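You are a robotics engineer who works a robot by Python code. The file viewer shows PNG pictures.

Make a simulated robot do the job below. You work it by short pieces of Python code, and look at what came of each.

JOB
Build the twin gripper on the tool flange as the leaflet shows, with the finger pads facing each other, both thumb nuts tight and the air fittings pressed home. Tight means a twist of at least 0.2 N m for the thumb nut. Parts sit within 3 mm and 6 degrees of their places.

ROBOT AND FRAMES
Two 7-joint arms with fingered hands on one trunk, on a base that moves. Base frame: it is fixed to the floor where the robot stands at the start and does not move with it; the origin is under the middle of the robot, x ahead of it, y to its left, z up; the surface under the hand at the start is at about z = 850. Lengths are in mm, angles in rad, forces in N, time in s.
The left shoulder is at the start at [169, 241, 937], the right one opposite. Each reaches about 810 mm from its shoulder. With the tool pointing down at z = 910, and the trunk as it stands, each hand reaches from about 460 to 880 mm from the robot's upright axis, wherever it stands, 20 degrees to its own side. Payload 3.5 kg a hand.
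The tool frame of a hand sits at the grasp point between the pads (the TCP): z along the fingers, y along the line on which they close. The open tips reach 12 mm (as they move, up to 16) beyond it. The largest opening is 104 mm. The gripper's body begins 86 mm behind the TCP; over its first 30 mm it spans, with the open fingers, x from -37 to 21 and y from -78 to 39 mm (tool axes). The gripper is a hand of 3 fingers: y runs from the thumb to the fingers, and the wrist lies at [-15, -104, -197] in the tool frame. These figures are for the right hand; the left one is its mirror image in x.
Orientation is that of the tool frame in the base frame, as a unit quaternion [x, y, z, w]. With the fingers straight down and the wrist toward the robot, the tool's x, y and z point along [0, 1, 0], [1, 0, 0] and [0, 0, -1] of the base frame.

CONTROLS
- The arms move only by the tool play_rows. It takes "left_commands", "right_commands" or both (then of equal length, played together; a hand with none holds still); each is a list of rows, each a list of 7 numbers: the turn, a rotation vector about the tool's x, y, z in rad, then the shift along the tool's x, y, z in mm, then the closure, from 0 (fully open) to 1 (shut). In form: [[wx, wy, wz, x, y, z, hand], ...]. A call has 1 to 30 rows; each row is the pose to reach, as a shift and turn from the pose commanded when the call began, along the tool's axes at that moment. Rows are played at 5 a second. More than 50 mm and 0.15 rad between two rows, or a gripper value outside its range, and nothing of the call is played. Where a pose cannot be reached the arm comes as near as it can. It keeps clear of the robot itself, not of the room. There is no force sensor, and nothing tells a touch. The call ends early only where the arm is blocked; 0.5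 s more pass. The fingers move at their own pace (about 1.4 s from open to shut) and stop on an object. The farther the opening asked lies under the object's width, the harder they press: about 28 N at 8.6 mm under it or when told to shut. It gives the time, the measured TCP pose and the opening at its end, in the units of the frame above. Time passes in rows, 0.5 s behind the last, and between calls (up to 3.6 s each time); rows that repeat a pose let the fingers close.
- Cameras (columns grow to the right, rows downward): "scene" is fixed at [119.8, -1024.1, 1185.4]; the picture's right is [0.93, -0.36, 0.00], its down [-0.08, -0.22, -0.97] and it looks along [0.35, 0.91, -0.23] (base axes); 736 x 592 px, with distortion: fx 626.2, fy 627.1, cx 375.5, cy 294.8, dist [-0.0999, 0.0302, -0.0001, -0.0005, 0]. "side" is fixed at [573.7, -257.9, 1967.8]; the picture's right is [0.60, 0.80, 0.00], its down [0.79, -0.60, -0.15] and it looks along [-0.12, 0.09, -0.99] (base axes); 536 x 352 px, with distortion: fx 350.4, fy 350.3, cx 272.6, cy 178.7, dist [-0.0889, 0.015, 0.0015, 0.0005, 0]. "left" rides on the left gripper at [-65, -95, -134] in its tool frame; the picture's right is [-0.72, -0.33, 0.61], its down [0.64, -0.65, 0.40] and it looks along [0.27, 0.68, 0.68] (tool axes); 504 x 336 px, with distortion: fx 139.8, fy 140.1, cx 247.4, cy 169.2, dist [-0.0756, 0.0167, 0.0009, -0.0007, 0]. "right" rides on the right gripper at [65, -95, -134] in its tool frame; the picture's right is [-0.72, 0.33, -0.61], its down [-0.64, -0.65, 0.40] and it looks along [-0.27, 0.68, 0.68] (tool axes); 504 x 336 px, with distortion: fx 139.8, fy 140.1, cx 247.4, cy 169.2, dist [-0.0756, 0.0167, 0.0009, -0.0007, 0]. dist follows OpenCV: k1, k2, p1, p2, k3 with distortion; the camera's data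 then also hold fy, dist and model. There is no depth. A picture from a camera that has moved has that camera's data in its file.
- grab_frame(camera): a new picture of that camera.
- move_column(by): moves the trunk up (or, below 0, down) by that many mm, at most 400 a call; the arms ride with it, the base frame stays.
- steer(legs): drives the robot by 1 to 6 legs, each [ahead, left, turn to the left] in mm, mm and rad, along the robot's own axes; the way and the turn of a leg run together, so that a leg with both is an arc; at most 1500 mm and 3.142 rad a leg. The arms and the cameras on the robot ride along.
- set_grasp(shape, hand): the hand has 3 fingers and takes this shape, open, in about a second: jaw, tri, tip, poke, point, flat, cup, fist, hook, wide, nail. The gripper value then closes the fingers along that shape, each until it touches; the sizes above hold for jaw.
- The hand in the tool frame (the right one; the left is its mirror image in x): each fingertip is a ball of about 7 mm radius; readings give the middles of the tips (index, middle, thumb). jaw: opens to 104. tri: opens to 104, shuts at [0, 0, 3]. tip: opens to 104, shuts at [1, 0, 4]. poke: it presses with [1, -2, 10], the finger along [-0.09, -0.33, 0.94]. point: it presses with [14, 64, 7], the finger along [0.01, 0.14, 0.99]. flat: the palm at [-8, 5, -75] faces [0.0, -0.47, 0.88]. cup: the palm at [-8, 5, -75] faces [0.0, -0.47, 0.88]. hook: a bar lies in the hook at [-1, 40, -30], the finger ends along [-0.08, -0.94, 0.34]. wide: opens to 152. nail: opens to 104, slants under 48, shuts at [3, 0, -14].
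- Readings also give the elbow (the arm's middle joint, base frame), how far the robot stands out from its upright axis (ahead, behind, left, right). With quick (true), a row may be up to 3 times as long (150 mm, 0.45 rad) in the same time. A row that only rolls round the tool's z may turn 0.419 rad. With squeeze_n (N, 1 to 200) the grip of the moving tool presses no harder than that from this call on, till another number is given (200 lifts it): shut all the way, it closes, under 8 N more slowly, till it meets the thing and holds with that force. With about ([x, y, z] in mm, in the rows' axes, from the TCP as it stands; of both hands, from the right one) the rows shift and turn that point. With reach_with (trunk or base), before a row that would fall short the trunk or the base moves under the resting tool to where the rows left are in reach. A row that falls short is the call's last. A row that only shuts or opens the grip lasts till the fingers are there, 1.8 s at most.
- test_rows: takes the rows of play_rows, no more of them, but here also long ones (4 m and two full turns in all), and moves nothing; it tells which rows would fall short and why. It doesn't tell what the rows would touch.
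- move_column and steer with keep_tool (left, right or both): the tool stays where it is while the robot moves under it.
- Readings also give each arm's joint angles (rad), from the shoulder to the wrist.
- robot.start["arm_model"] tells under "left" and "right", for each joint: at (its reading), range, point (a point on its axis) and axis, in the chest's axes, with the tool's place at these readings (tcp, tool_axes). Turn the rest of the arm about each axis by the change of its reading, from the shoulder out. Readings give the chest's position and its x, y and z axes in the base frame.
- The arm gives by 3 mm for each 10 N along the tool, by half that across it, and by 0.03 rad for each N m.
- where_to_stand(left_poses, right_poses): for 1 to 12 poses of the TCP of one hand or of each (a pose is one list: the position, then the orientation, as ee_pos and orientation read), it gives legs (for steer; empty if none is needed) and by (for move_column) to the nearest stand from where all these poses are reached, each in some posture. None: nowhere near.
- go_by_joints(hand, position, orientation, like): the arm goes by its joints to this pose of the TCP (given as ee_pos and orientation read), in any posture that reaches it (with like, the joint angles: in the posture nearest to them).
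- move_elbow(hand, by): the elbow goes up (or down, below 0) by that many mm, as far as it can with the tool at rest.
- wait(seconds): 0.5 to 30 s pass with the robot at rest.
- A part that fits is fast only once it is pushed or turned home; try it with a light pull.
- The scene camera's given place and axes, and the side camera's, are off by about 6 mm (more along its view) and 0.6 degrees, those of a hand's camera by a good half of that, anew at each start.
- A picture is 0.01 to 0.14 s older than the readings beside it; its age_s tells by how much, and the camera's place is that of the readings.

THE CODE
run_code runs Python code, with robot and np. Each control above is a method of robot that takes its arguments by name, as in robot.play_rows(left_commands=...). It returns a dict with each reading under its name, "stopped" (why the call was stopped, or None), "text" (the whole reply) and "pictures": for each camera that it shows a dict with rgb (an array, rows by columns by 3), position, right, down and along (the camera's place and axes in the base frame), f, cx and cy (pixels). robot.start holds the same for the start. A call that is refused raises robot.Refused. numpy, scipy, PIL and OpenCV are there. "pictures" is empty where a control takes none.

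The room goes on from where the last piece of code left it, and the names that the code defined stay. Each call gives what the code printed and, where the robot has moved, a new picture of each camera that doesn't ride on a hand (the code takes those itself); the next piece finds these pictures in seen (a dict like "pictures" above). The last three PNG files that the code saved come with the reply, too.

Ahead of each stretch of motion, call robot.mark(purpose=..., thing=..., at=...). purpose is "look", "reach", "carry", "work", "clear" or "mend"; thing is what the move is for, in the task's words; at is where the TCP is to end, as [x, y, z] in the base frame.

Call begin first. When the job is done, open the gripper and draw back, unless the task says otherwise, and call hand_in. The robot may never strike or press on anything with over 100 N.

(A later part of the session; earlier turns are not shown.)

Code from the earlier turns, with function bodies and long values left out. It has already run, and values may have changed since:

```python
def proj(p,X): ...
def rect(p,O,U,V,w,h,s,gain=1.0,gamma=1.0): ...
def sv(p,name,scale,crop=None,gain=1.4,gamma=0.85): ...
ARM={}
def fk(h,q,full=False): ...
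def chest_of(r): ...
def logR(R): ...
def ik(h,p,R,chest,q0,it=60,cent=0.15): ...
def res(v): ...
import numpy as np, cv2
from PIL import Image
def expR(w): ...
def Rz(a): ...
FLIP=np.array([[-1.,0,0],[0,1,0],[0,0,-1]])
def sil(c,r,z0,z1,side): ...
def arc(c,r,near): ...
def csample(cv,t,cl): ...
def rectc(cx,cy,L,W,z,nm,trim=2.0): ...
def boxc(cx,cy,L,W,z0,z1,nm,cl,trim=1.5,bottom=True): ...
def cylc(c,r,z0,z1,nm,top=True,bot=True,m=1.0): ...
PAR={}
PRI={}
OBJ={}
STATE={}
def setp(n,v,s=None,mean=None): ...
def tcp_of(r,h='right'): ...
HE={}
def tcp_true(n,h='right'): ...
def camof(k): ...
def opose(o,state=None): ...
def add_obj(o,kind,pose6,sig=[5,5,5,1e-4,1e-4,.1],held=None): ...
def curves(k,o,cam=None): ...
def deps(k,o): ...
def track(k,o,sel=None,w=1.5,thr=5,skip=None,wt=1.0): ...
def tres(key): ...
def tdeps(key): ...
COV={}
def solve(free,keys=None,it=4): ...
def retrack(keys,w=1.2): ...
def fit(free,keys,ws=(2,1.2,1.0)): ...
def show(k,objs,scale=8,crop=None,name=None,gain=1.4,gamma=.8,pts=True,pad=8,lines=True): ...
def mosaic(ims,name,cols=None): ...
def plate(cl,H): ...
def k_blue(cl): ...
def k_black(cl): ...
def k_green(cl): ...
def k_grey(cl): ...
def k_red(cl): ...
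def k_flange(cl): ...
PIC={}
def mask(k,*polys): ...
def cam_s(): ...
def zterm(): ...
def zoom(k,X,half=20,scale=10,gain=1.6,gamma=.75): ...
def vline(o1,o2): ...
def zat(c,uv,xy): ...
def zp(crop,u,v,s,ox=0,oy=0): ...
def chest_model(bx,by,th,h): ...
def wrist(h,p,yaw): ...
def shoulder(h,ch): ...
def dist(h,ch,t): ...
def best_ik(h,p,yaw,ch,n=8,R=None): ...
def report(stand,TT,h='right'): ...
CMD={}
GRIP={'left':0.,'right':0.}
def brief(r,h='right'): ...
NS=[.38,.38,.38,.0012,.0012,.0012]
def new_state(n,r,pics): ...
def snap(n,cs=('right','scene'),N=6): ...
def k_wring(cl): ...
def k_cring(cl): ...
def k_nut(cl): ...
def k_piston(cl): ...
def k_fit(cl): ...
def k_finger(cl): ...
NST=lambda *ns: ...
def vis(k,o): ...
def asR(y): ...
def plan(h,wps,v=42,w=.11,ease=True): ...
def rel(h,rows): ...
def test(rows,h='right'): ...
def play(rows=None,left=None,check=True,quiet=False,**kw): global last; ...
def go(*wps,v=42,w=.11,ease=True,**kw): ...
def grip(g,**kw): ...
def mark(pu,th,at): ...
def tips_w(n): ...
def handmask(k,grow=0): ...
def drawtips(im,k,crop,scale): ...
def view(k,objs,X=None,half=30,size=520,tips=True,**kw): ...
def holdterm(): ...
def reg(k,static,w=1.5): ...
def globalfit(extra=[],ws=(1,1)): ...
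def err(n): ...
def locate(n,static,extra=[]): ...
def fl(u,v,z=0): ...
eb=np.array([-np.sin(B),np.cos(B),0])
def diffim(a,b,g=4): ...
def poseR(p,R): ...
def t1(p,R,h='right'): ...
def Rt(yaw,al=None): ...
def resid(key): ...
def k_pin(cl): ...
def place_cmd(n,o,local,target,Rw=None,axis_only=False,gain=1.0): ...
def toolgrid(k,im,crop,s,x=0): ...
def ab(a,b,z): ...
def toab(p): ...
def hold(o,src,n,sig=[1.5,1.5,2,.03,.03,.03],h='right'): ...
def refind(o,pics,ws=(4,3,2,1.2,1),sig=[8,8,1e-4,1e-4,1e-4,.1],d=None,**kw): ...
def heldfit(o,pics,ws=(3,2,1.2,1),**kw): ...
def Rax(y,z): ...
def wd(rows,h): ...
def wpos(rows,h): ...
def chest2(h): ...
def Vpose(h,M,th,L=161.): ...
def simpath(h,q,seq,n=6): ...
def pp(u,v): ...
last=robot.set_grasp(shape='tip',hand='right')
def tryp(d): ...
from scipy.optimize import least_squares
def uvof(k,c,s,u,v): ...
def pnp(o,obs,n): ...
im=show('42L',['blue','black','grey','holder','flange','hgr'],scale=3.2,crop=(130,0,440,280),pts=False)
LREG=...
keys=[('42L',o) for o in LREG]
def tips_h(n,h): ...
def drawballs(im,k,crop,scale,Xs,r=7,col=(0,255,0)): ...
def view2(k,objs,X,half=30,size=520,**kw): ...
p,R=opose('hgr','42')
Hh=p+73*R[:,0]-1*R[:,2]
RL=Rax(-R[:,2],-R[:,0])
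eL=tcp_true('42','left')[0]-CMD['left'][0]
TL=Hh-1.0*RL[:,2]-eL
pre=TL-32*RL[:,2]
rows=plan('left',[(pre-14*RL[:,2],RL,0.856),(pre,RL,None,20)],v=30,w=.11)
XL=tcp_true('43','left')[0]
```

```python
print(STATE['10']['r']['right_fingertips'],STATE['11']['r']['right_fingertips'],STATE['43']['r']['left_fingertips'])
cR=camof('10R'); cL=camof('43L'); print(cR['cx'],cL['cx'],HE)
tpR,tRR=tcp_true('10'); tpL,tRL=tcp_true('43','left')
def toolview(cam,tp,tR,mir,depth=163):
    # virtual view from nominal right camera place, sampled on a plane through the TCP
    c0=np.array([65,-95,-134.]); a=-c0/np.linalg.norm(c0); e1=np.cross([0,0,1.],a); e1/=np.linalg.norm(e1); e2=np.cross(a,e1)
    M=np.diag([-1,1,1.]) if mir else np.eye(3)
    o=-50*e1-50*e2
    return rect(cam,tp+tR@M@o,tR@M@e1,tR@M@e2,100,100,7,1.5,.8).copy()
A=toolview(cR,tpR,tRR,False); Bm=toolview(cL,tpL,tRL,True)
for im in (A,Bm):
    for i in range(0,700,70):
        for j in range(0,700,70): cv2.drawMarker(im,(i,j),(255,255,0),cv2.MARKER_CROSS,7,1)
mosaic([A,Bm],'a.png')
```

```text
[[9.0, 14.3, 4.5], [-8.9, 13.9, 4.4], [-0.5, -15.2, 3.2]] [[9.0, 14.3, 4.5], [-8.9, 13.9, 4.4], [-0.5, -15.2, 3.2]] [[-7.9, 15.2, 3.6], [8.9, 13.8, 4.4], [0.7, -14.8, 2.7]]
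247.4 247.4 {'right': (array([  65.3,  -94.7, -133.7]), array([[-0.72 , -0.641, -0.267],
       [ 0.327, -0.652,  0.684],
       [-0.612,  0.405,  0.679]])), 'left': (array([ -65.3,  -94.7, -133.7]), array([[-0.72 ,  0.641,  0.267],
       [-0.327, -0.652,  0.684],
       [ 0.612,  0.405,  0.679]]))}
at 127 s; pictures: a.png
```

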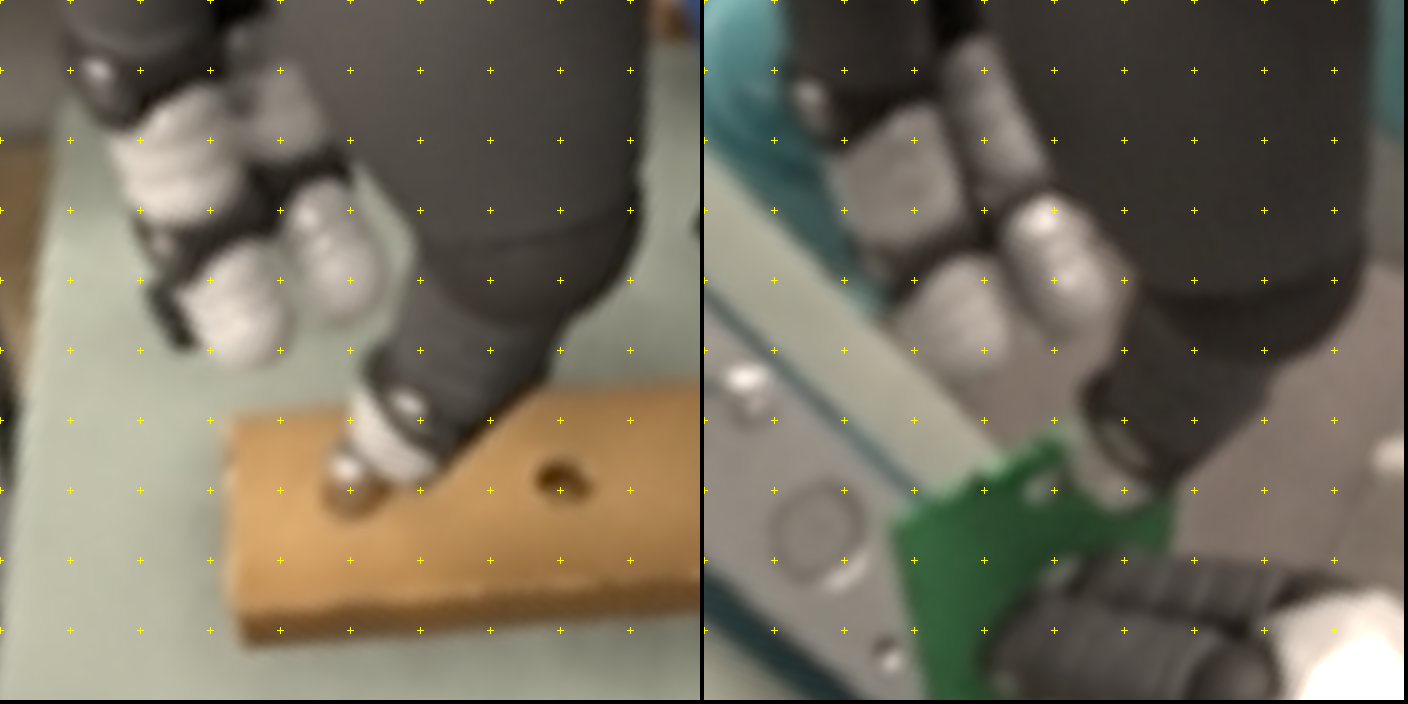

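```python
c0=np.array([65,-95,-134.]); a=-c0/np.linalg.norm(c0); e1=np.cross([0,0,1.],a); e1/=np.linalg.norm(e1); e2=np.cross(a,e1); M=np.diag([-1,1,1.])
sh=-M@(2.3*e1+2.7*e2); dcam=HE['left'][1].T@sh; print(sh,dcam)
PAR['cam:left'][:3]+=dcam
for n in ['42','43']: setp('n:%s:left'%n,np.zeros(6),[3,3,3,.003,.003,.003])
PAR['n:42:left'][:3]=-tcp_true('42','left')[1]@sh
fit(['n:42:left'],[('42L',o) for o in LREG],ws=(1.5,1)); print(PAR['n:42:left'],COV['n:42:left'].round(2))
PAR['n:43:left'][:3]=PAR['n:42:left'][:3]
locate('43',{'black':{'sel':'t|b|v'},'flange':{'sel':'t|Bt|s.s|c|d-'},'grey':{'skip':'b|v|i'},'blue':{'sel':'t'}})
heldfit('hgr',['43R','43S'],ws=(1.5,1),skip='i|b|v')
L2={'blue':{'skip':'b|v|i'},'black':{'sel':'t|c'},'grey':{'sel':'t'},'holder':{},'flange':{'sel':'Bt|t|c'}}
reg('43L',L2,w=2.5); fit(['n:43:left'],[('43L',o) for o in L2],ws=(2.5,1.5,1)); print(PAR['n:43:left'],COV['n:43:left'].round(2))
tp,tR=tcp_true('43','left'); p,R=opose('hgr','43'); Hh=p+73*R[:,0]-1*R[:,2]; print('hole in left tool',tR.T@(Hh-tp),'true-cmd',tp-CMD['left'][0],logR(tR@Rax(-R[:,2],-R[:,0]).T))
XL=tp
mosaic([view2('43L',['hgr','flange','black','grey'],XL,half=85,size=800,pts=False),view2('43S',[],XL,half=30,size=400,pts=False),view2('43R',[],XL,half=25,size=400,pts=False)],'a.png',3)
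```

```text
[-0.742  2.989 -1.759] [-1.52  -3.138  0.651]
[-0.858 -1.703  2.988 -0.001 -0.     0.   ] [0.21 0.23 0.25 0.   0.   0.  ]
true 43 [ 409.56 -173.74 1021.43] true-cmd [-0.44  1.26  1.43] [ 0.004 -0.004  0.001] n [-0.2   1.1   0.26] sd [0.11 0.14 0.15]
hgr [1.251 4.007 8.138 0.613 0.319 1.669] [0.078 0.123 0.152 0.002 0.003 0.002]
[ 1.135 -1.263  2.302  0.001  0.007 -0.002] [0.38 0.25 0.27 0.   0.   0.  ]
hole in left tool [-0.853  3.973 32.333] true-cmd [-0.423 -2.052  3.999] [-0.004  0.01  -0.004]
at 127 s; pictures: a.png
```

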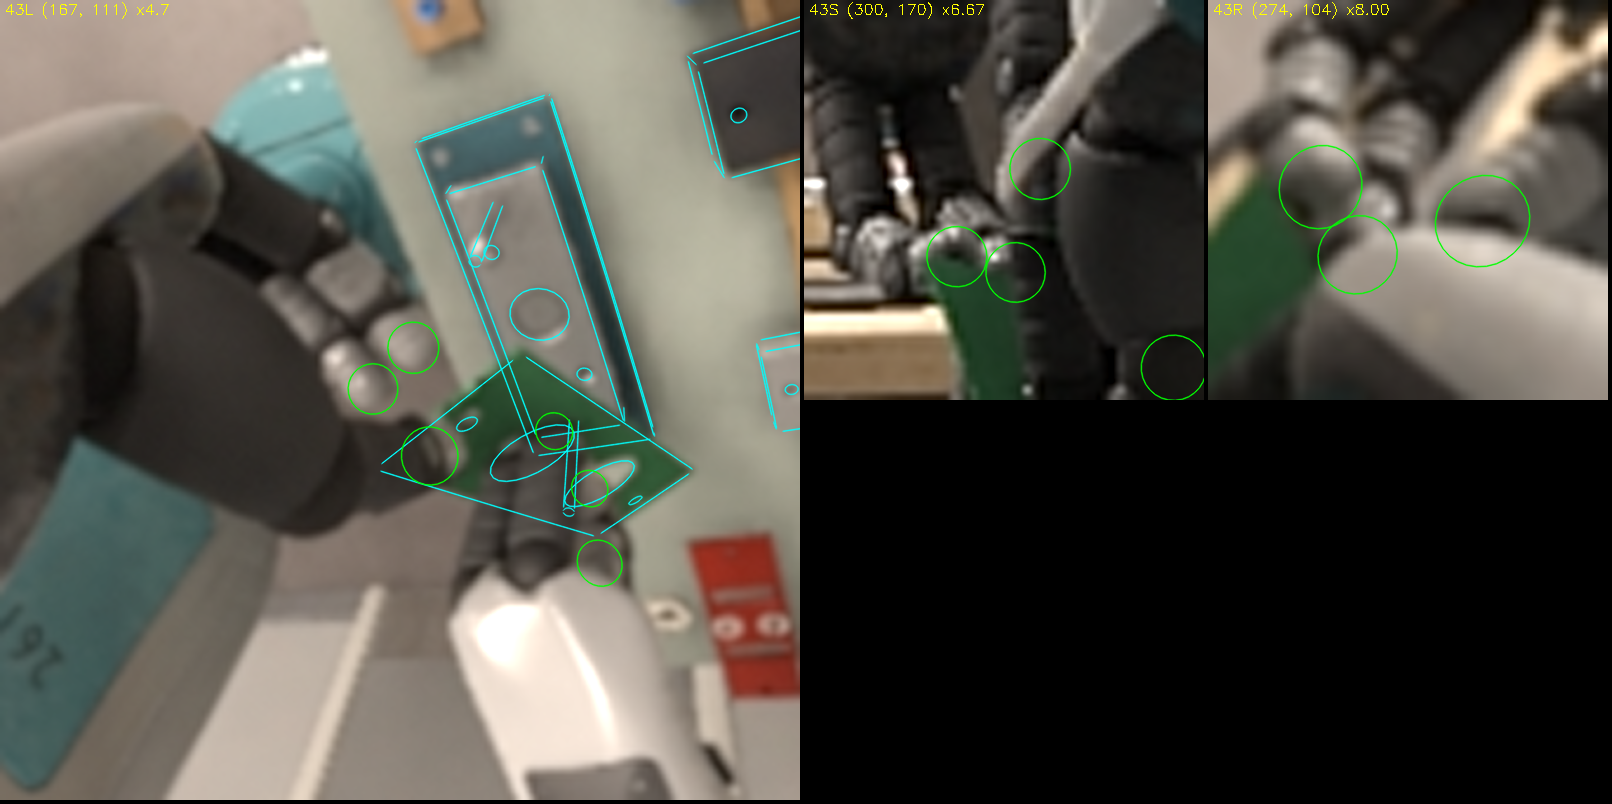

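```python
pL,RLc=CMD['left']
T1=pL+tR@np.array([-1.35,4.0,12]); T2=pL+tR@np.array([-1.35,4.0,31.5])
mark('mend','green gasket (handed to the left hand as a scoop)',T2)
play(left=plan('left',[(T1,RLc,None,12),(T2,RLc,None,8)],ease=False),quiet=True); brief(last,'left')
def locL(n,REGL,prev):
    setp('n:%s:left'%n,np.zeros(6),[3,3,3,.003,.003,.003]); PAR['n:%s:left'%n][:]=PAR['n:%s:left'%prev]
    reg(n+'L',REGL,w=2); fit(['n:%s:left'%n],[(n+'L',o) for o in REGL],ws=(2,1.5,1)); print('left n',PAR['n:%s:left'%n],COV['n:%s:left'%n][:3].round(2))
snap('44',('right','scene','left'))
locate('44',{'black':{'sel':'t|b|v'},'flange':{'sel':'t|Bt|s.s|c|d-'},'grey':{'skip':'b|v|i'},'blue':{'sel':'t'}})
heldfit('hgr',['44R','44S'],ws=(1.5,1),skip='i|b|v')
locL('44',L2,'43')
tp,tR=tcp_true('44','left'); p,R=opose('hgr','44'); Hh=p+73*R[:,0]-1*R[:,2]; print('hole in left tool',tR.T@(Hh-tp),'true-cmd',tp-CMD['left'][0],logR(tR@Rax(-R[:,2],-R[:,0]).T))
mosaic([view2('44L',['hgr'],tp,half=60,size=700,pts=False),view2('44S',['hgr'],tp,half=50,size=700,pts=False)],'a.png',3)
```

```text
t=128.1 stop=None pos=[ 411.4 -108.3 1069.7] yaw=2.047 tilt=[-0.001 -0.808] gap=14.3 tips=[[-7.9, 15.2, 3.6], [8.9, 13.8, 4.4], [0.7, -14.8, 2.7]]
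  q=[1.984, 0.456, -1.712, 1.756, 2.093, -1.271, 3.007] elbow=[319.5, 247.6, 1279.0] chest=[25.7, -98.4, 1207.7] base=[-18.1, -97.9, -0.001]
  read-cmd=[ 0.2 -0.6  1.1] rot=[-0.004  0.001 -0.002]
  TEXT: left joints allow a turn about the tool's z of: [6.283, -0.698]
state 44 est-cmd [0.18 0.25 1.08] [ 0.002 -0.003  0.   ]
true 44 [ 409.86 -173.77 1021.23] true-cmd [-0.14  1.23  1.23] [ 0.004 -0.004  0.001] n [-0.33  0.98  0.14] sd [0.11 0.14 0.15]
hgr [1.37  4.059 7.925 0.614 0.315 1.665] [0.076 0.119 0.138 0.002 0.003 0.002]
left n [-0.594 -0.811  3.118  0.     0.007 -0.001] [0.32 0.21 0.24]
hole in left tool [-0.575 -0.218  2.173] true-cmd [-0.884 -1.005  4.47 ] [-0.005  0.011  0.001]
at 128 s; pictures: scene, side, a.png
```

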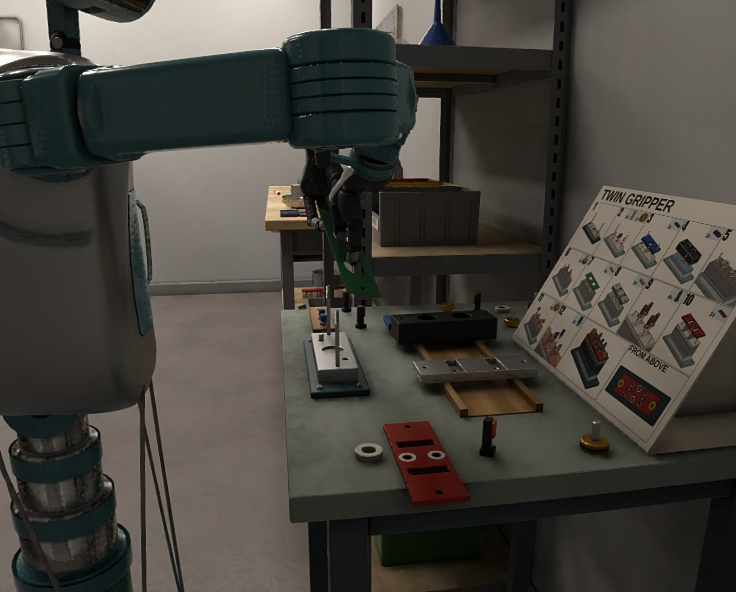

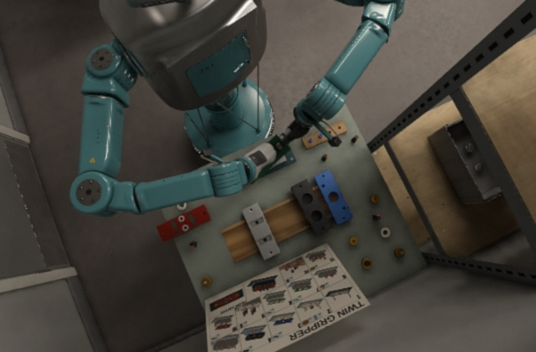

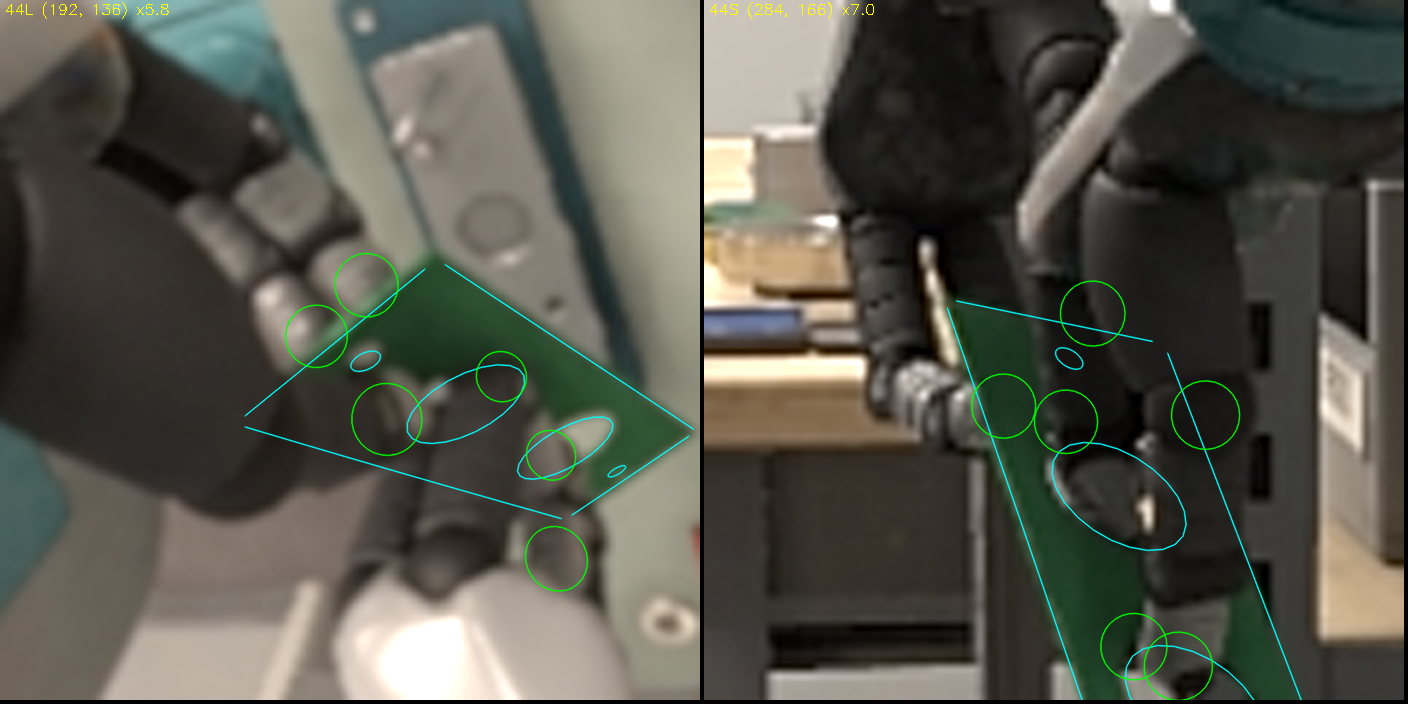

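```python
pL,RLc=CMD['left']; T3=pL+tR@np.array([-0.7,0,1.0])
play(left=[(T3,RLc,0.856),(T3,RLc,1.0),(T3,RLc,1.0)],check=False,quiet=True,squeeze_n=200); brief(last,'left'); brief(last)
snap('45',('right','scene','left'))
locate('45',{'black':{'sel':'t|b|v'},'flange':{'sel':'t|Bt|s.s|c|d-'},'grey':{'skip':'b|v|i'},'blue':{'sel':'t'}})
locL('45',L2,'44'); tp,tR=tcp_true('45','left')
mosaic([view2('45L',['hgr'],tp,half=60,size=700,pts=False),view2('45S',['hgr'],tp+[0,-40,-40],half=65,size=700,pts=False),view2('45R',['hgr'],tp+[0,-60,-40],half=90,size=700,pts=False)],'a.png',2)
```

```text
t=129.5 stop=None pos=[ 410.6 -109.2 1068.7] yaw=2.049 tilt=[ 0.002 -0.808] gap=0.0 tips=[[-10.8, 3.2, 4.4], [6.8, 3.9, 3.0], [-1.0, -6.5, 0.9]]
  q=[1.981, 0.452, -1.712, 1.752, 2.091, -1.269, 3.007] elbow=[320.3, 247.5, 1277.5] chest=[26.0, -98.4, 1207.6] base=[-18.1, -97.9, -0.001]
  read-cmd=[-1.3 -0.8  0.9] rot=[-0.005 -0.001  0.   ]
  TEXT: left joints allow a turn about the tool's z of: [6.283, -0.698]
t=129.5 stop=None pos=[ 409.9 -174.4 1021.4] yaw=1.571 tilt=[0.002 0.002] gap=15.2 tips=[[0.3, 14.2, 4.2], [-9.4, -4.6, -46.8], [0.6, -15.4, 3.0]]
  q=[1.782, 0.74, -1.63, 1.899, 1.929, -0.963, -0.515] elbow=[286.6, -522.9, 1222.6] chest=[26.0, -98.4, 1207.6] base=[-18.1, -97.9, -0.001]
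  read-cmd=[-0.1  0.6  1.4] rot=[ 0.002 -0.002  0.   ]
  TEXT: left joints allow a turn about the tool's z of: [6.283, -0.698]
state 45 est-cmd [0.04 0.82 1.26] [ 0.003 -0.003 -0.   ]
true 45 [ 410.   -173.14 1021.3 ] true-cmd [0.   1.86 1.3 ] [ 0.004 -0.005 -0.   ] n [-0.04  1.04  0.04] sd [0.11 0.13 0.15]
left n [ 0.268 -1.547  2.493  0.002  0.006 -0.002] [0.31 0.2  0.24]
at 129 s; pictures: scene, side, a.png
```

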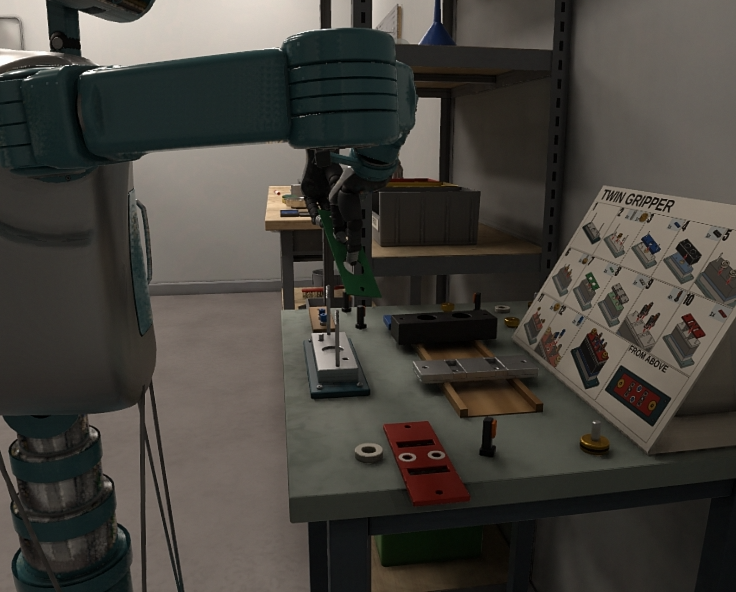

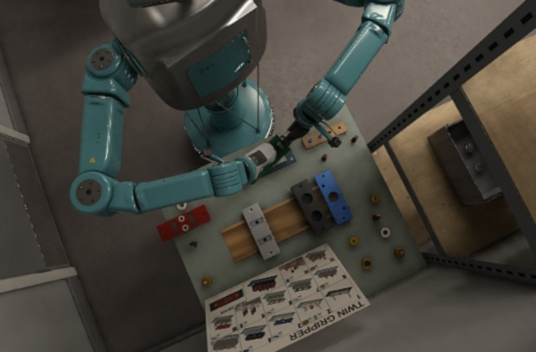

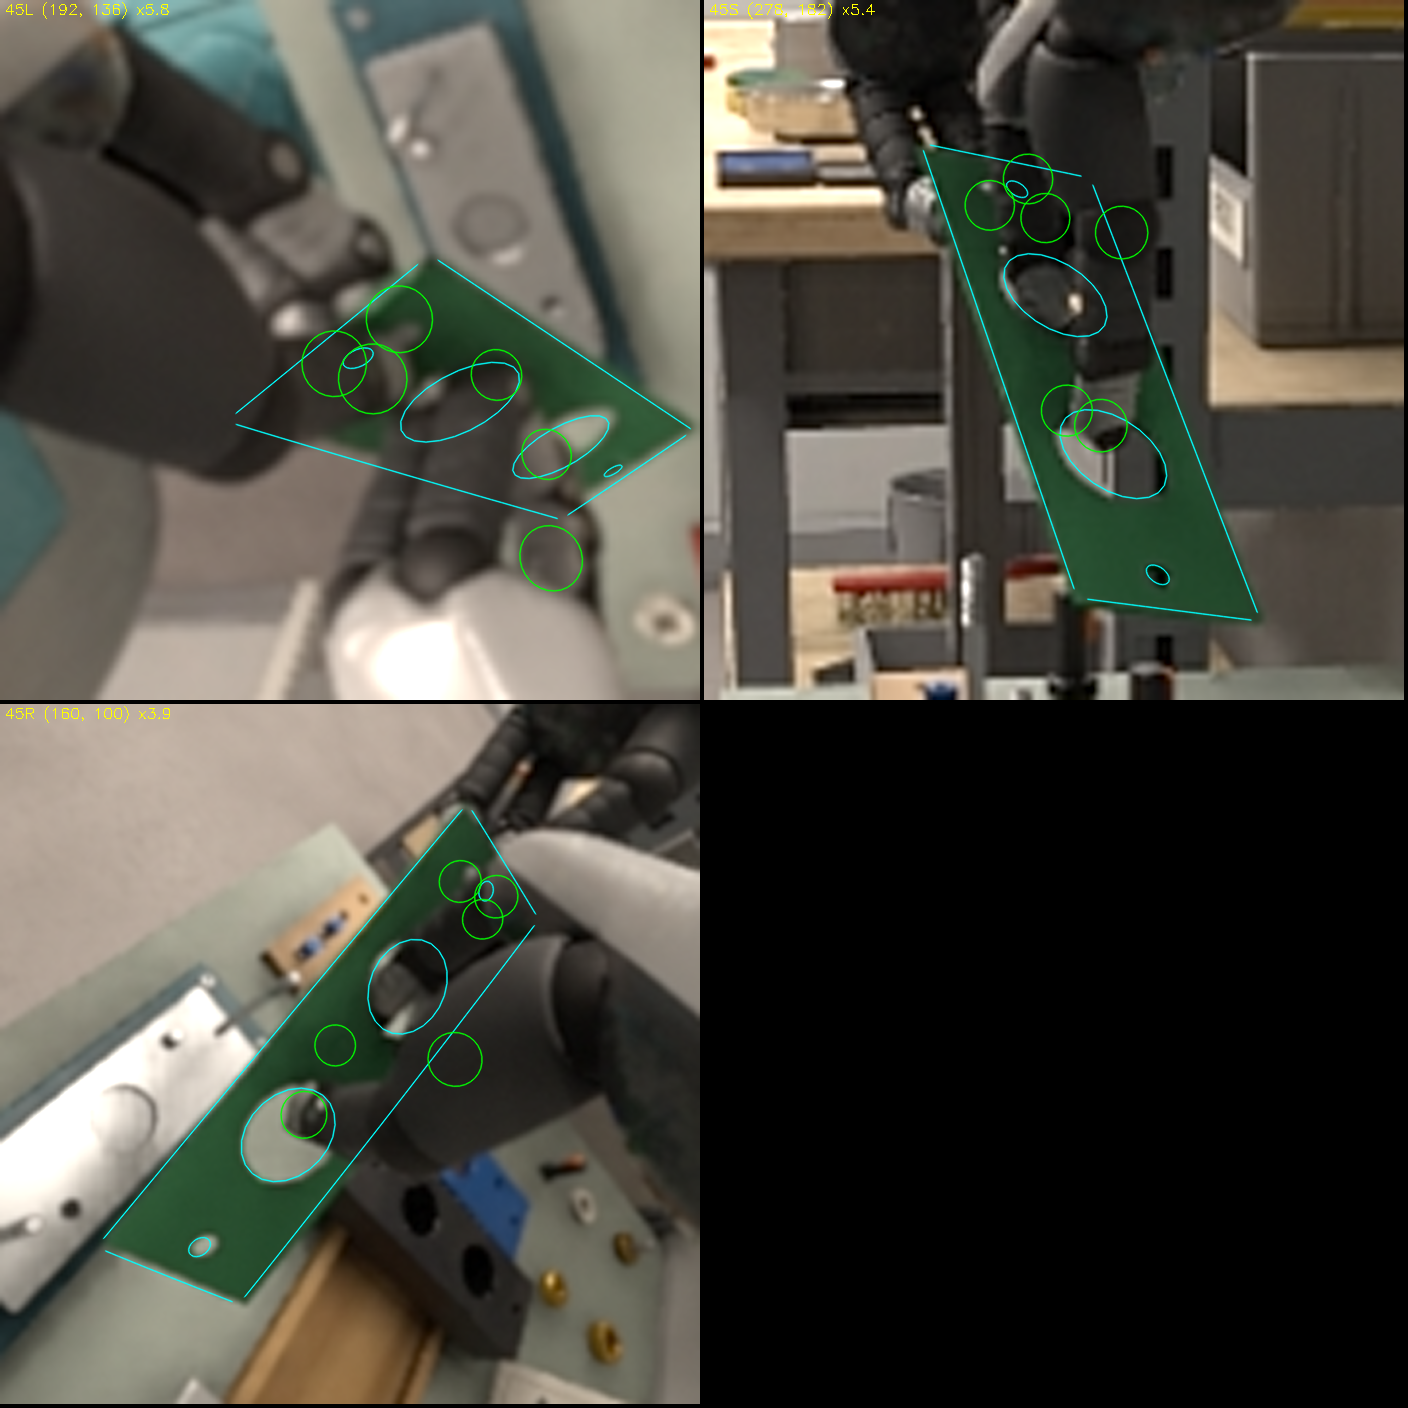

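```python
p0,R0=CMD['right']
mark('mend','green gasket (right hand lets go)',p0+[0,-40,62])
rows=[(p0+d,R0,g) for d,g in [([0,0,3],.81),([0,0,8],.76),([0,0,14],.71),([0,0,22],.68),([0,0,32],.68),([0,-4,44],.68),([0,-18,56],.68),([0,-40,62],.68)]]
play(rows); brief(last,'left')
snap('46',('right','scene','left'))
locate('46',{'black':{'sel':'t|b|v'},'flange':{'sel':'t|Bt|s.s|c|d-'},'grey':{'skip':'b|v|i'},'blue':{'sel':'t'}})
locL('46',L2,'45'); tp,tR=tcp_true('46','left')
# gasket as held by the left hand
p,R=opose('hgr','45'); add_obj('tmp',OBJ['green']['kind'],np.r_[p,0,0,0]); yaw=np.arctan2(R[1,0],R[0,0]); 
def setworld(o,p,R):
    yaw=np.arctan2(R[1,0],R[0,0])
    r=least_squares(lambda v: logR(expR([v[0],v[1],0])@Rz(v[2])@R.T),[0,0,yaw]); setp('o:'+o,np.r_[p,r.x],[5,5,5,.2,.2,.2])
setworld('tmp',p,R)
mosaic([view2('46L',['tmp'],tp,half=60,size=700,pts=False),view2('46S',['tmp'],tp+[0,-40,-40],half=65,size=700,pts=False),view2('46R',['tmp'],tp+[0,-60,-40],half=70,size=700,pts=False)],'a.png',2)
```

```text
t=131.6 stop=None pos=[ 409.6 -213.7 1083.9] yaw=1.571 tilt=[0.002 0.002] gap=34.6 tips=[[0.2, 24.1, 3.7], [-9.4, -4.6, -46.8], [0.2, -23.6, 2.9]]
  q=[1.902, 0.843, -1.573, 1.887, 2.086, -1.11, -0.583] elbow=[264.7, -543.9, 1251.3] chest=[26.9, -98.3, 1205.3] base=[-18.0, -97.9, -0.001]
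  read-cmd=[-0.4  1.3  1.9] rot=[ 0.002 -0.002  0.   ]
  TEXT: right joints allow a turn about the tool's z of: [3.84, -2.618]
t=131.6 stop=None pos=[ 410.5 -108.8 1069.2] yaw=2.048 tilt=[ 0.002 -0.807] gap=0.0 tips=[[-10.3, 3.4, 4.0], [8.3, 3.9, 2.4], [0.1, -5.4, 2.2]]
  q=[1.993, 0.452, -1.721, 1.752, 2.1, -1.265, 3.005] elbow=[321.1, 245.2, 1280.8] chest=[26.9, -98.3, 1205.3] base=[-18.0, -97.9, -0.001]
  read-cmd=[-1.4 -0.4  1.4] rot=[-0.004 -0.     0.   ]
  TEXT: right joints allow a turn about the tool's z of: [3.84, -2.618]
state 46 est-cmd [0.35 1.31 1.28] [ 0.003 -0.003  0.001]
true 46 [ 410.65 -213.34 1083.69] true-cmd [0.65 1.66 1.69] [ 0.005 -0.005  0.   ] n [0.3  0.35 0.41] sd [0.18 0.2  0.19]
left n [ 0.758 -1.313  2.856 -0.001  0.004 -0.002] [0.31 0.2  0.23]
at 132 s; pictures: scene, side, a.png
```

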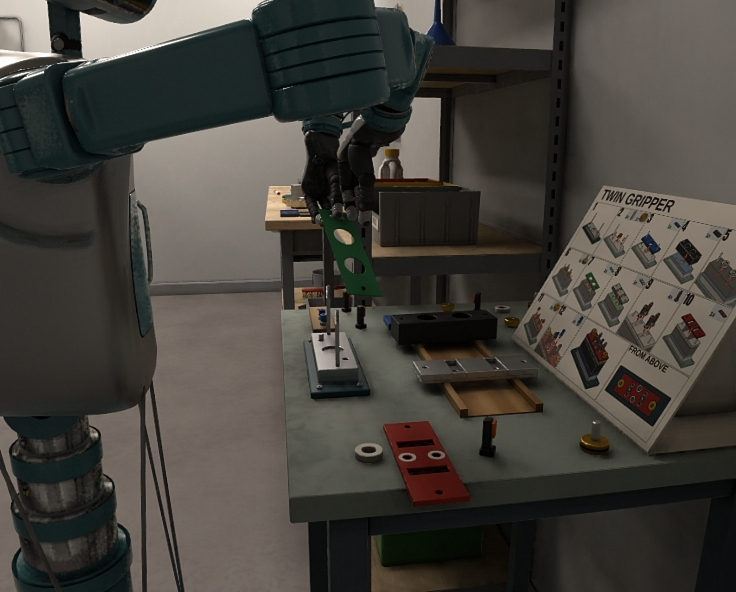

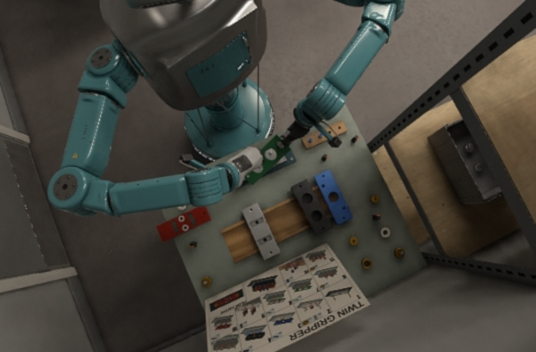

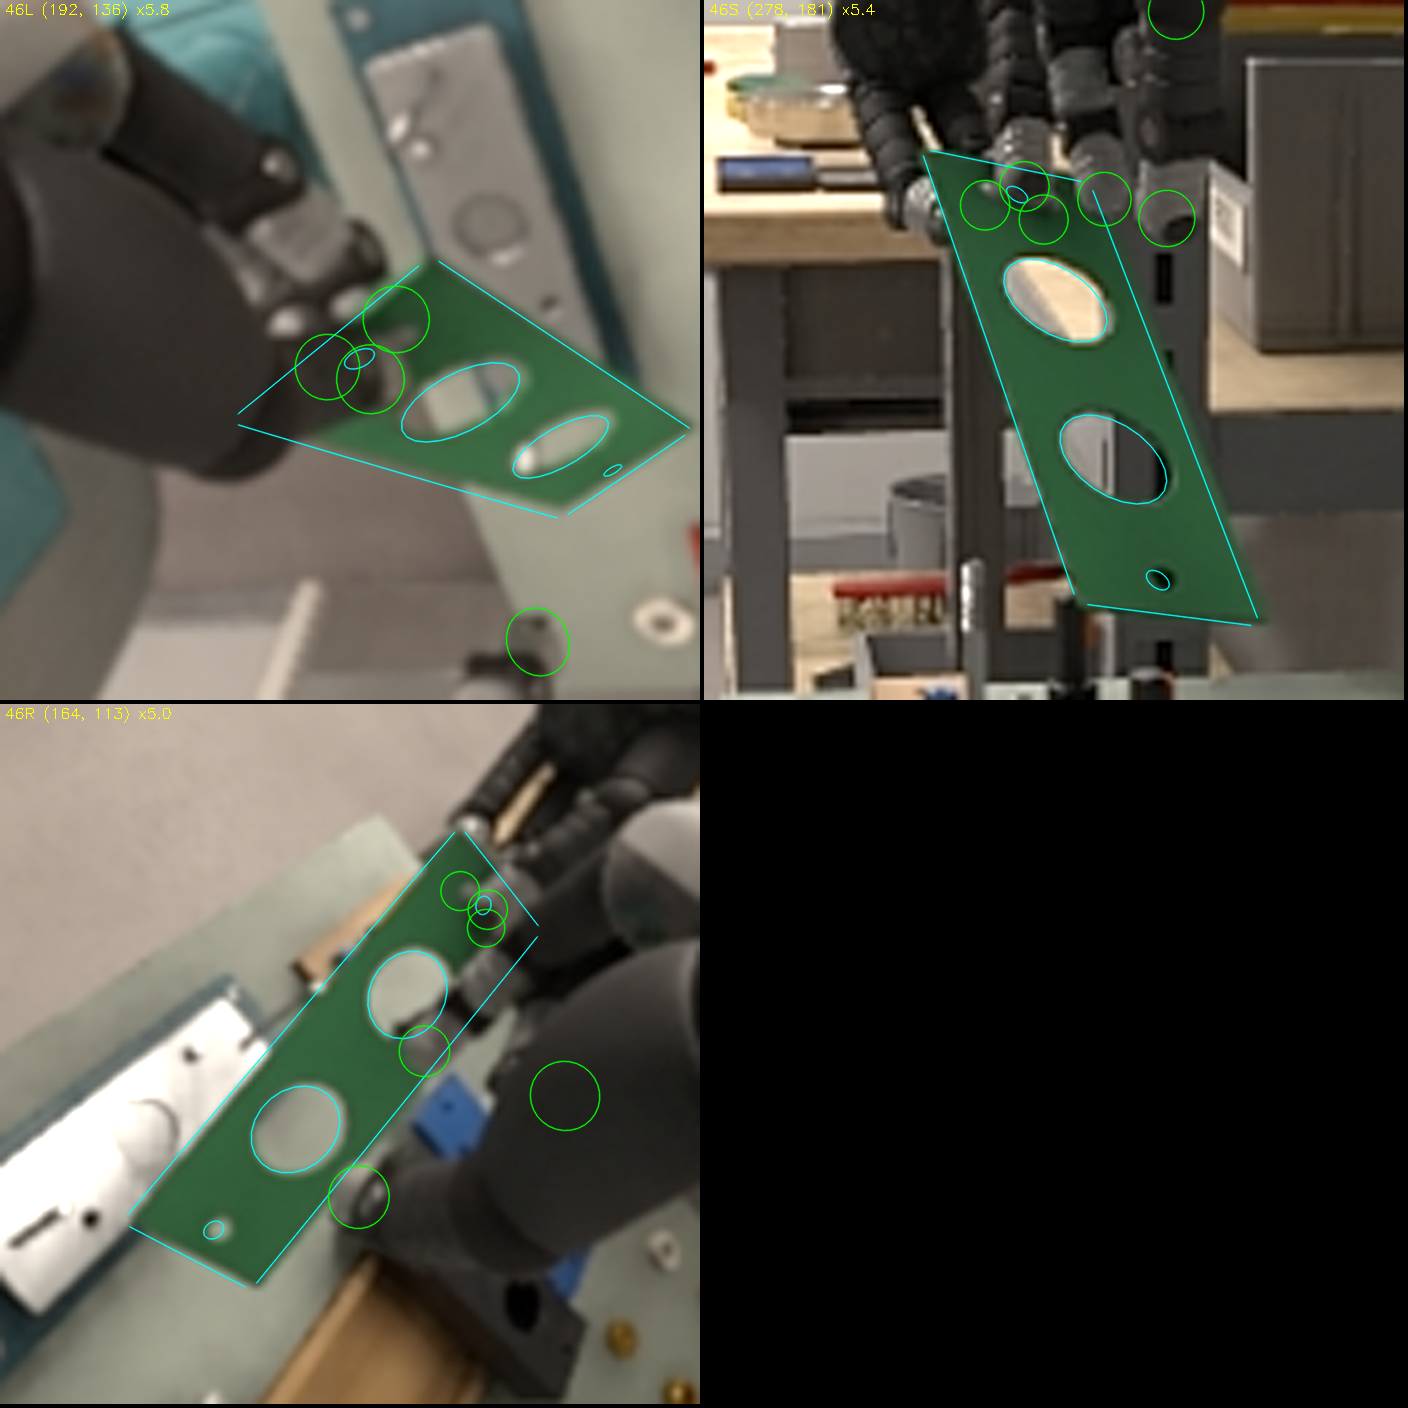

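```python
def sethold(o,kind,p,R,n,h,sig=[3,3,3,.1,.1,.1]):
    tp,tR=tcp_true(n,h); U_=tR@FLIP; pl=U_.T@(p-tp); Rl=U_.T@R
    best=min((least_squares(lambda v: logR(expR([v[0],v[1],0])@Rz(v[2])@Rl.T),[0,0,y0]) for y0 in (-2,-.5,1,2.5)),key=lambda r:r.cost+1e-6*np.hypot(*r.x[:2]))
    add_obj(o,kind,np.r_[pl,best.x],sig,held=h)
def intool(o,n,h):
    tp,tR=tcp_true(n,h); p,R=opose(o,n); return tR.T@(p-tp),tR.T@R
p,R=opose('tmp'); sethold('lgr',OBJ['green']['kind'],p,R,'46','left')
heldfit('lgr',['46L','46S','46R'],ws=(2,1.5,1),skip='i|b|v')
pl,Rl=intool('lgr','46','left'); print(pl,Rl,'hole',pl+73*Rl[:,0]-Rl[:,2])
print(PAR['o:red'],toab(PAR['o:red'][:3]))
pr,Rr=opose('red'); ur=Rr[:,0]*np.sign(Rr[:,0]@eb); Hr=pr-73*ur-[0,0,2.65]; RR=Rax([0,0,-1],ur); print(Hr,ur)
pre=Hr-35*ur-[0,1,1.5]
Rm=expR(logR(RR@CMD['right'][1].T)*.7)@CMD['right'][1]
rows=plan('right',[((380,-500,990),Rm,0.77),(pre-25*ur+[0,0,45],RR),(pre,RR,None,25)],v=42,w=.12)
print(len(rows),test(rows+[(Hr,RR,.77)]))
```

```text
lgr [  2.066  -0.183 -72.469   1.577  -0.084  -4.75 ] [0.05  0.052 0.072 0.001 0.004 0.003]
[-2.066 -0.183 72.469] [[ 0.015  0.998  0.053]
 [-0.008  0.053 -0.999]
 [-1.     0.015  0.009]] hole [-0.994  0.233 -0.528]
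[ 388.82  -476.901  858.134    0.       0.       1.362] [ 481.4 -383.3  858.1]
[ 373.683 -548.315  855.484] [0.207 0.978 0.   ]
TEST: right hand would fall short: row 17, 18, 19, 20, 21, 22, 23, 24, 25, 26, 27, 28, 29, 30 (row 17: joint 6, 7 at its end (1 is at the shoulder); short by 9.0 mm and 0.07 rad; another posture of the arm reaches the last pose; with reach_with the robot looks for a place from which the rows are in reach)
29 False
at 132 s; pictures: scene, side
```

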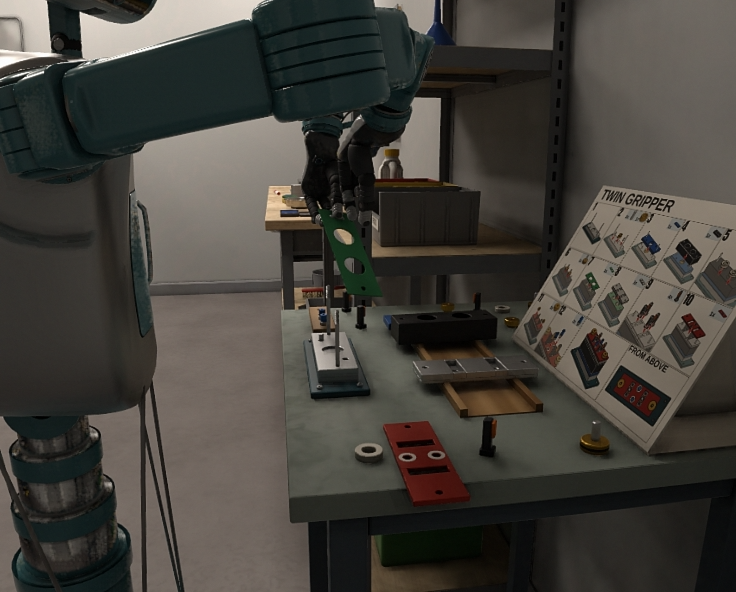

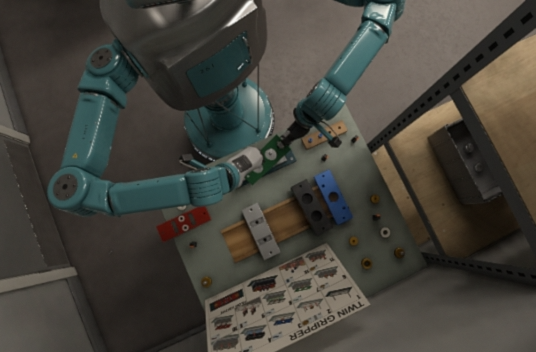

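```python
np.set_printoptions(linewidth=200)
print(ARM['right']['rng'].T); print(ARM['left']['rng'].T)
def chest_at(x,y,hd,h):
    cp,cR=chest2(h); Z=Rz(hd); return np.array([x,y,0])+Z@cp,Z@cR
q0=np.array(last['right_joint angles'])
def follow(h,q,rows,ch,step=1,cent=.05):
    out=[]
    for p,R,g in rows[::step]:
        q,e,m,pts=ik(h,p,R,ch,q,25,cent); out.append((q.copy(),e,m.min(),pts[3]))
    return out
ch=chest_of(last)
for q,e,m,el in follow('right',q0,rows,ch,3): print(q.round(2),round(e,1),el.round())
for o in best_ik('right',Hr,0,ch,n=30,R=RR)[:30:3]: print(round(o[0],2),o[1].round(2),o[2].round(),o[3])
```

```text
[[-1.152 -0.401 -2.566  0.035 -2.862 -2.007 -3.002]
 [ 2.967  2.566  2.566  2.513  2.862  2.007  3.002]]
[[-1.152 -0.401 -2.566  0.035 -2.862 -2.007 -3.002]
 [ 2.967  2.566  2.566  2.513  2.862  2.007  3.002]]
[ 1.77  0.87 -1.41  1.91  2.   -1.19 -0.6 ] 0.0 [ 262. -550. 1223.]
[ 1.65  1.03 -1.3   2.05  1.93 -1.22 -0.95] 0.0 [ 224. -584. 1202.]
[ 1.52  1.23 -1.21  2.15  1.92 -1.19 -1.39] 0.0 [ 171. -615. 1191.]
[ 1.37  1.45 -1.15  2.19  1.98 -1.11 -1.94] 0.0 [ 109. -635. 1194.]
[ 1.28  1.64 -1.21  2.15  2.12 -1.01 -2.6 ] 0.0 [  56. -642. 1209.]
[ 1.81  1.74 -1.82  2.01  2.21 -1.08 -3.  ] 74.6 [  23. -641. 1193.]
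[ 2.97  2.17 -2.54  1.81  1.85 -1.66 -3.  ] 195.2 [  22. -597. 1046.]
[ 2.97  2.34 -2.44  1.63  1.68 -1.9  -3.  ] 437.2 [   8. -568. 1008.]
[ 2.97  2.33 -2.43  1.38  1.64 -1.96 -3.  ] 631.2 [   9. -571. 1011.]
[ 2.97  2.35 -2.51  1.27  1.62 -1.89 -3.  ] 726.3 [   9. -565. 1005.]
0.47 [ 0.28  1.1  -0.29  0.97  2.12 -1.54  1.16] [  96. -604. 1064.] 6
0.44 [ 0.27  1.07 -0.22  0.97  2.07 -1.57  1.17] [  95. -600. 1058.] 6
0.44 [ 0.27  1.07 -0.21  0.97  2.06 -1.57  1.17] [  95. -600. 1057.] 6
0.44 [ 0.26  1.06 -0.2   0.97  2.06 -1.57  1.18] [  95. -600. 1056.] 6
0.43 [ 0.26  1.06 -0.2   0.97  2.05 -1.57  1.18] [  95. -599. 1056.] 6
0.43 [ 0.26  1.05 -0.18  0.97  2.04 -1.58  1.18] [  94. -599. 1054.] 6
0.43 [ 0.26  1.05 -0.18  0.97  2.03 -1.58  1.18] [  94. -598. 1054.] 6
at 132 s; pictures: none, as the robot has not moved
```

```python
ch=chest_of(last)
preH=Hr-55*ur+[0,0,50]
qg,e,m,pts=ik('right',preH,RR,ch,[0.3,1.1,-0.4,1.0,2.1,-1.5,1.2]); print(qg.round(2),e,pts[3].round())
for t in np.linspace(0,1,11):
    q=q0+(qg-q0)*t; p,R,pts,_=fk('right',q,True); p=ch[0]+ch[1]@p; R=ch[1]@R; pts=pts@ch[1].T+ch[0]
    print(round(t,1),p.round(),'ab',toab(p).round(),'z',R[:,2].round(2),'y',R[:,1].round(2),'elbow',pts[3].round(),'wrist',pts[5].round())
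# V poses in the robot frame
for h,q,th in [('left',np.array(last['left_joint angles']),.72),('right',qg,.55)]:
    seq=[]
    p,R=(CMD['left'] if h=='left' else (Hr+[0,0,80],RR)); seq.append((p-[-18,-98,0],R,260))
    for M,hh in [((400,0,900),400),((380,0,600),250),((330,0,250),0),((280,0,0),-40),((300,0,100),-40),((380,0,860),600)]:
        p,R=Vpose(h,M,th,158); seq.append((p,R,hh))
    simpath(h,q,seq)
```

```text
[ 0.39  1.15 -0.23  0.8   2.07 -1.74  1.12] 4.617718786011325e-12 [ 106. -612. 1086.]
0.0 [ 411. -214. 1083.] ab [ 447. -122. 1083.] z [ 0.  0. -1.] y [0. 1. 0.] elbow [ 264. -545. 1248.] wrist [ 426. -319. 1280.]
0.1 [ 428. -232. 1078.] ab [ 467. -135. 1078.] z [-0.18  0.08 -0.98] y [0.24 0.97 0.04] elbow [ 261. -552. 1218.] wrist [ 452. -353. 1264.]
0.2 [ 442. -256. 1068.] ab [ 487. -156. 1068.] z [-0.34  0.2  -0.92] y [0.47 0.88 0.02] elbow [ 254. -559. 1190.] wrist [ 474. -394. 1242.]
0.3 [ 454. -287. 1053.] ab [ 505. -184. 1054.] z [-0.47  0.33 -0.81] y [ 0.65  0.75 -0.07] elbow [ 243. -566. 1164.] wrist [ 488. -440. 1213.]
0.4 [ 461. -323. 1035.] ab [ 520. -218. 1035.] z [-0.55  0.49 -0.68] y [ 0.78  0.59 -0.21] elbow [ 228. -573. 1141.] wrist [ 493. -491. 1180.]
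0.5 [ 463. -364. 1013.] ab [ 530. -258. 1013.] z [-0.56  0.64 -0.52] y [ 0.82  0.41 -0.39] elbow [ 211. -580. 1122.] wrist [ 487. -545. 1144.]
0.6 [ 458. -409.  989.] ab [ 534. -303.  989.] z [-0.51  0.79 -0.35] y [ 0.78  0.25 -0.57] elbow [ 191. -587. 1107.] wrist [ 471. -599. 1108.]
0.7 [ 445. -457.  965.] ab [ 532. -352.  965.] z [-0.39  0.9  -0.21] y [ 0.66  0.11 -0.75] elbow [ 170. -594. 1095.] wrist [ 443. -652. 1074.]
0.8 [ 425. -506.  942.] ab [ 522. -404.  942.] z [-0.21  0.97 -0.09] y [ 0.47  0.02 -0.88] elbow [ 148. -600. 1088.] wrist [ 405. -703. 1045.]
0.9 [ 397. -555.  921.] ab [ 506. -458.  921.] z [-0.01  1.   -0.02] y [ 0.24 -0.02 -0.97] elbow [ 127. -606. 1085.] wrist [ 359. -750. 1023.]
1.0 [ 362. -602.  906.] ab [ 482. -511.  906.] z [ 0.21  0.98 -0.  ] y [ 0.  0. -1.] elbow [ 106. -612. 1086.] wrist [ 307. -792. 1010.]
left [ 400.  104. 1019.] [ 1.38  0.73 -1.56  2.08  1.27 -1.43  2.93] err 0.0 elbow [ 299.  421. 1264.] d 344.0
left [380. 104. 719.] [ 0.46  0.49 -0.87  1.82  0.61 -1.6   2.46] err 0.0 elbow [176. 362. 937.] d 401.0
left [330. 104. 369.] [ 0.02  0.16 -0.42  1.88  0.03 -1.4   2.01] err 0.0 elbow [ 71. 276. 652.] d 390.0
left [280. 104. 119.] [ 0.36 -0.06 -0.35  0.57 -0.05 -0.46  1.96] err 0.0 elbow [175. 213. 595.] d 573.0
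left [300. 104. 219.] [ 0.06  0.06 -0.37  1.41 -0.03 -0.98  1.94] err 0.0 elbow [ 85. 248. 609.] d 479.0
left [380. 104. 979.] [ 0.19  0.12 -0.43  1.5   0.2  -1.47  1.98] err 0.0 elbow [ 111.  264. 1244.] d 464.0
right [ 400.  -83. 1035.] [ 1.24  0.52 -1.34  2.02  1.18 -1.82  2.99] err 0.0 elbow [ 318. -366. 1224.] d 357.0
right [380. -83. 735.] [ 0.61  0.39 -1.03  1.81  0.55 -1.79  2.62] err 0.0 elbow [ 213. -331.  942.] d 405.0
right [330. -83. 385.] [ 0.02  0.   -0.5   1.88 -0.28 -1.56  2.04] err 0.0 elbow [  71. -227.  650.] d 389.0
right [280. -83. 135.] [ 0.3  -0.14 -0.38  0.71 -0.46 -0.69  2.3 ] err 0.0 elbow [ 157. -188.  599.] d 564.0
right [300. -83. 235.] [ 0.06 -0.04 -0.45  1.45 -0.33 -1.14  2.12] err 0.0 elbow [  84. -217.  611.] d 473.0
right [380. -83. 995.] [ 0.21 -0.01 -0.48  1.51 -0.06 -1.62  2.05] err 0.0 elbow [ 117. -224. 1244.] d 463.0
at 132 s; pictures: none, as the robot has not moved
```

```python
wps=[]
for t in np.linspace(0.1,0.9,9):
    q=q0+(qg-q0)*t; p,R=fk('right',q); p=ch[0]+ch[1]@p; R=ch[1]@R
    wps.append((p+[-25*np.sin(np.pi*t),0,45*np.sin(np.pi*t*.9)],R,0.77))
pre=Hr-32*ur-[0,1,1.5]
wps+= [(Hr-48*ur+[0,0,45],RR,0.77),(pre,RR,0.77,25)]
rows=plan('right',wps,v=45,w=.13); print(len(rows))
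ok=test(rows+[(Hr,RR,.77)]); print(ok)
if ok:
    mark('mend','red cover (as the second scoop for the fallen pin)',Hr)
    last=robot.set_grasp(shape='tri',hand='right'); GRIP['right']=0
    play(rows,squeeze_n=200); brief(last,'left')
    snap('47',('right','scene','left'))
    mosaic([view2('47R',['red','f4','wrR'],Hr+30*ur,half=80,size=700,pts=False),view2('47S',['red'],Hr+30*ur,half=70,size=700,pts=False)],'a.png',2)
```

```text
29
TEST: right hand would fall short: row 26, 27, 28, 29, 30 (row 26: joint 7 at its end (1 is at the shoulder); short by 8.0 mm and 1.676 rad; another posture of the arm reaches the last pose; with reach_with the robot looks for a place from which the rows are in reach)
False
at 132 s; pictures: scene, side
```

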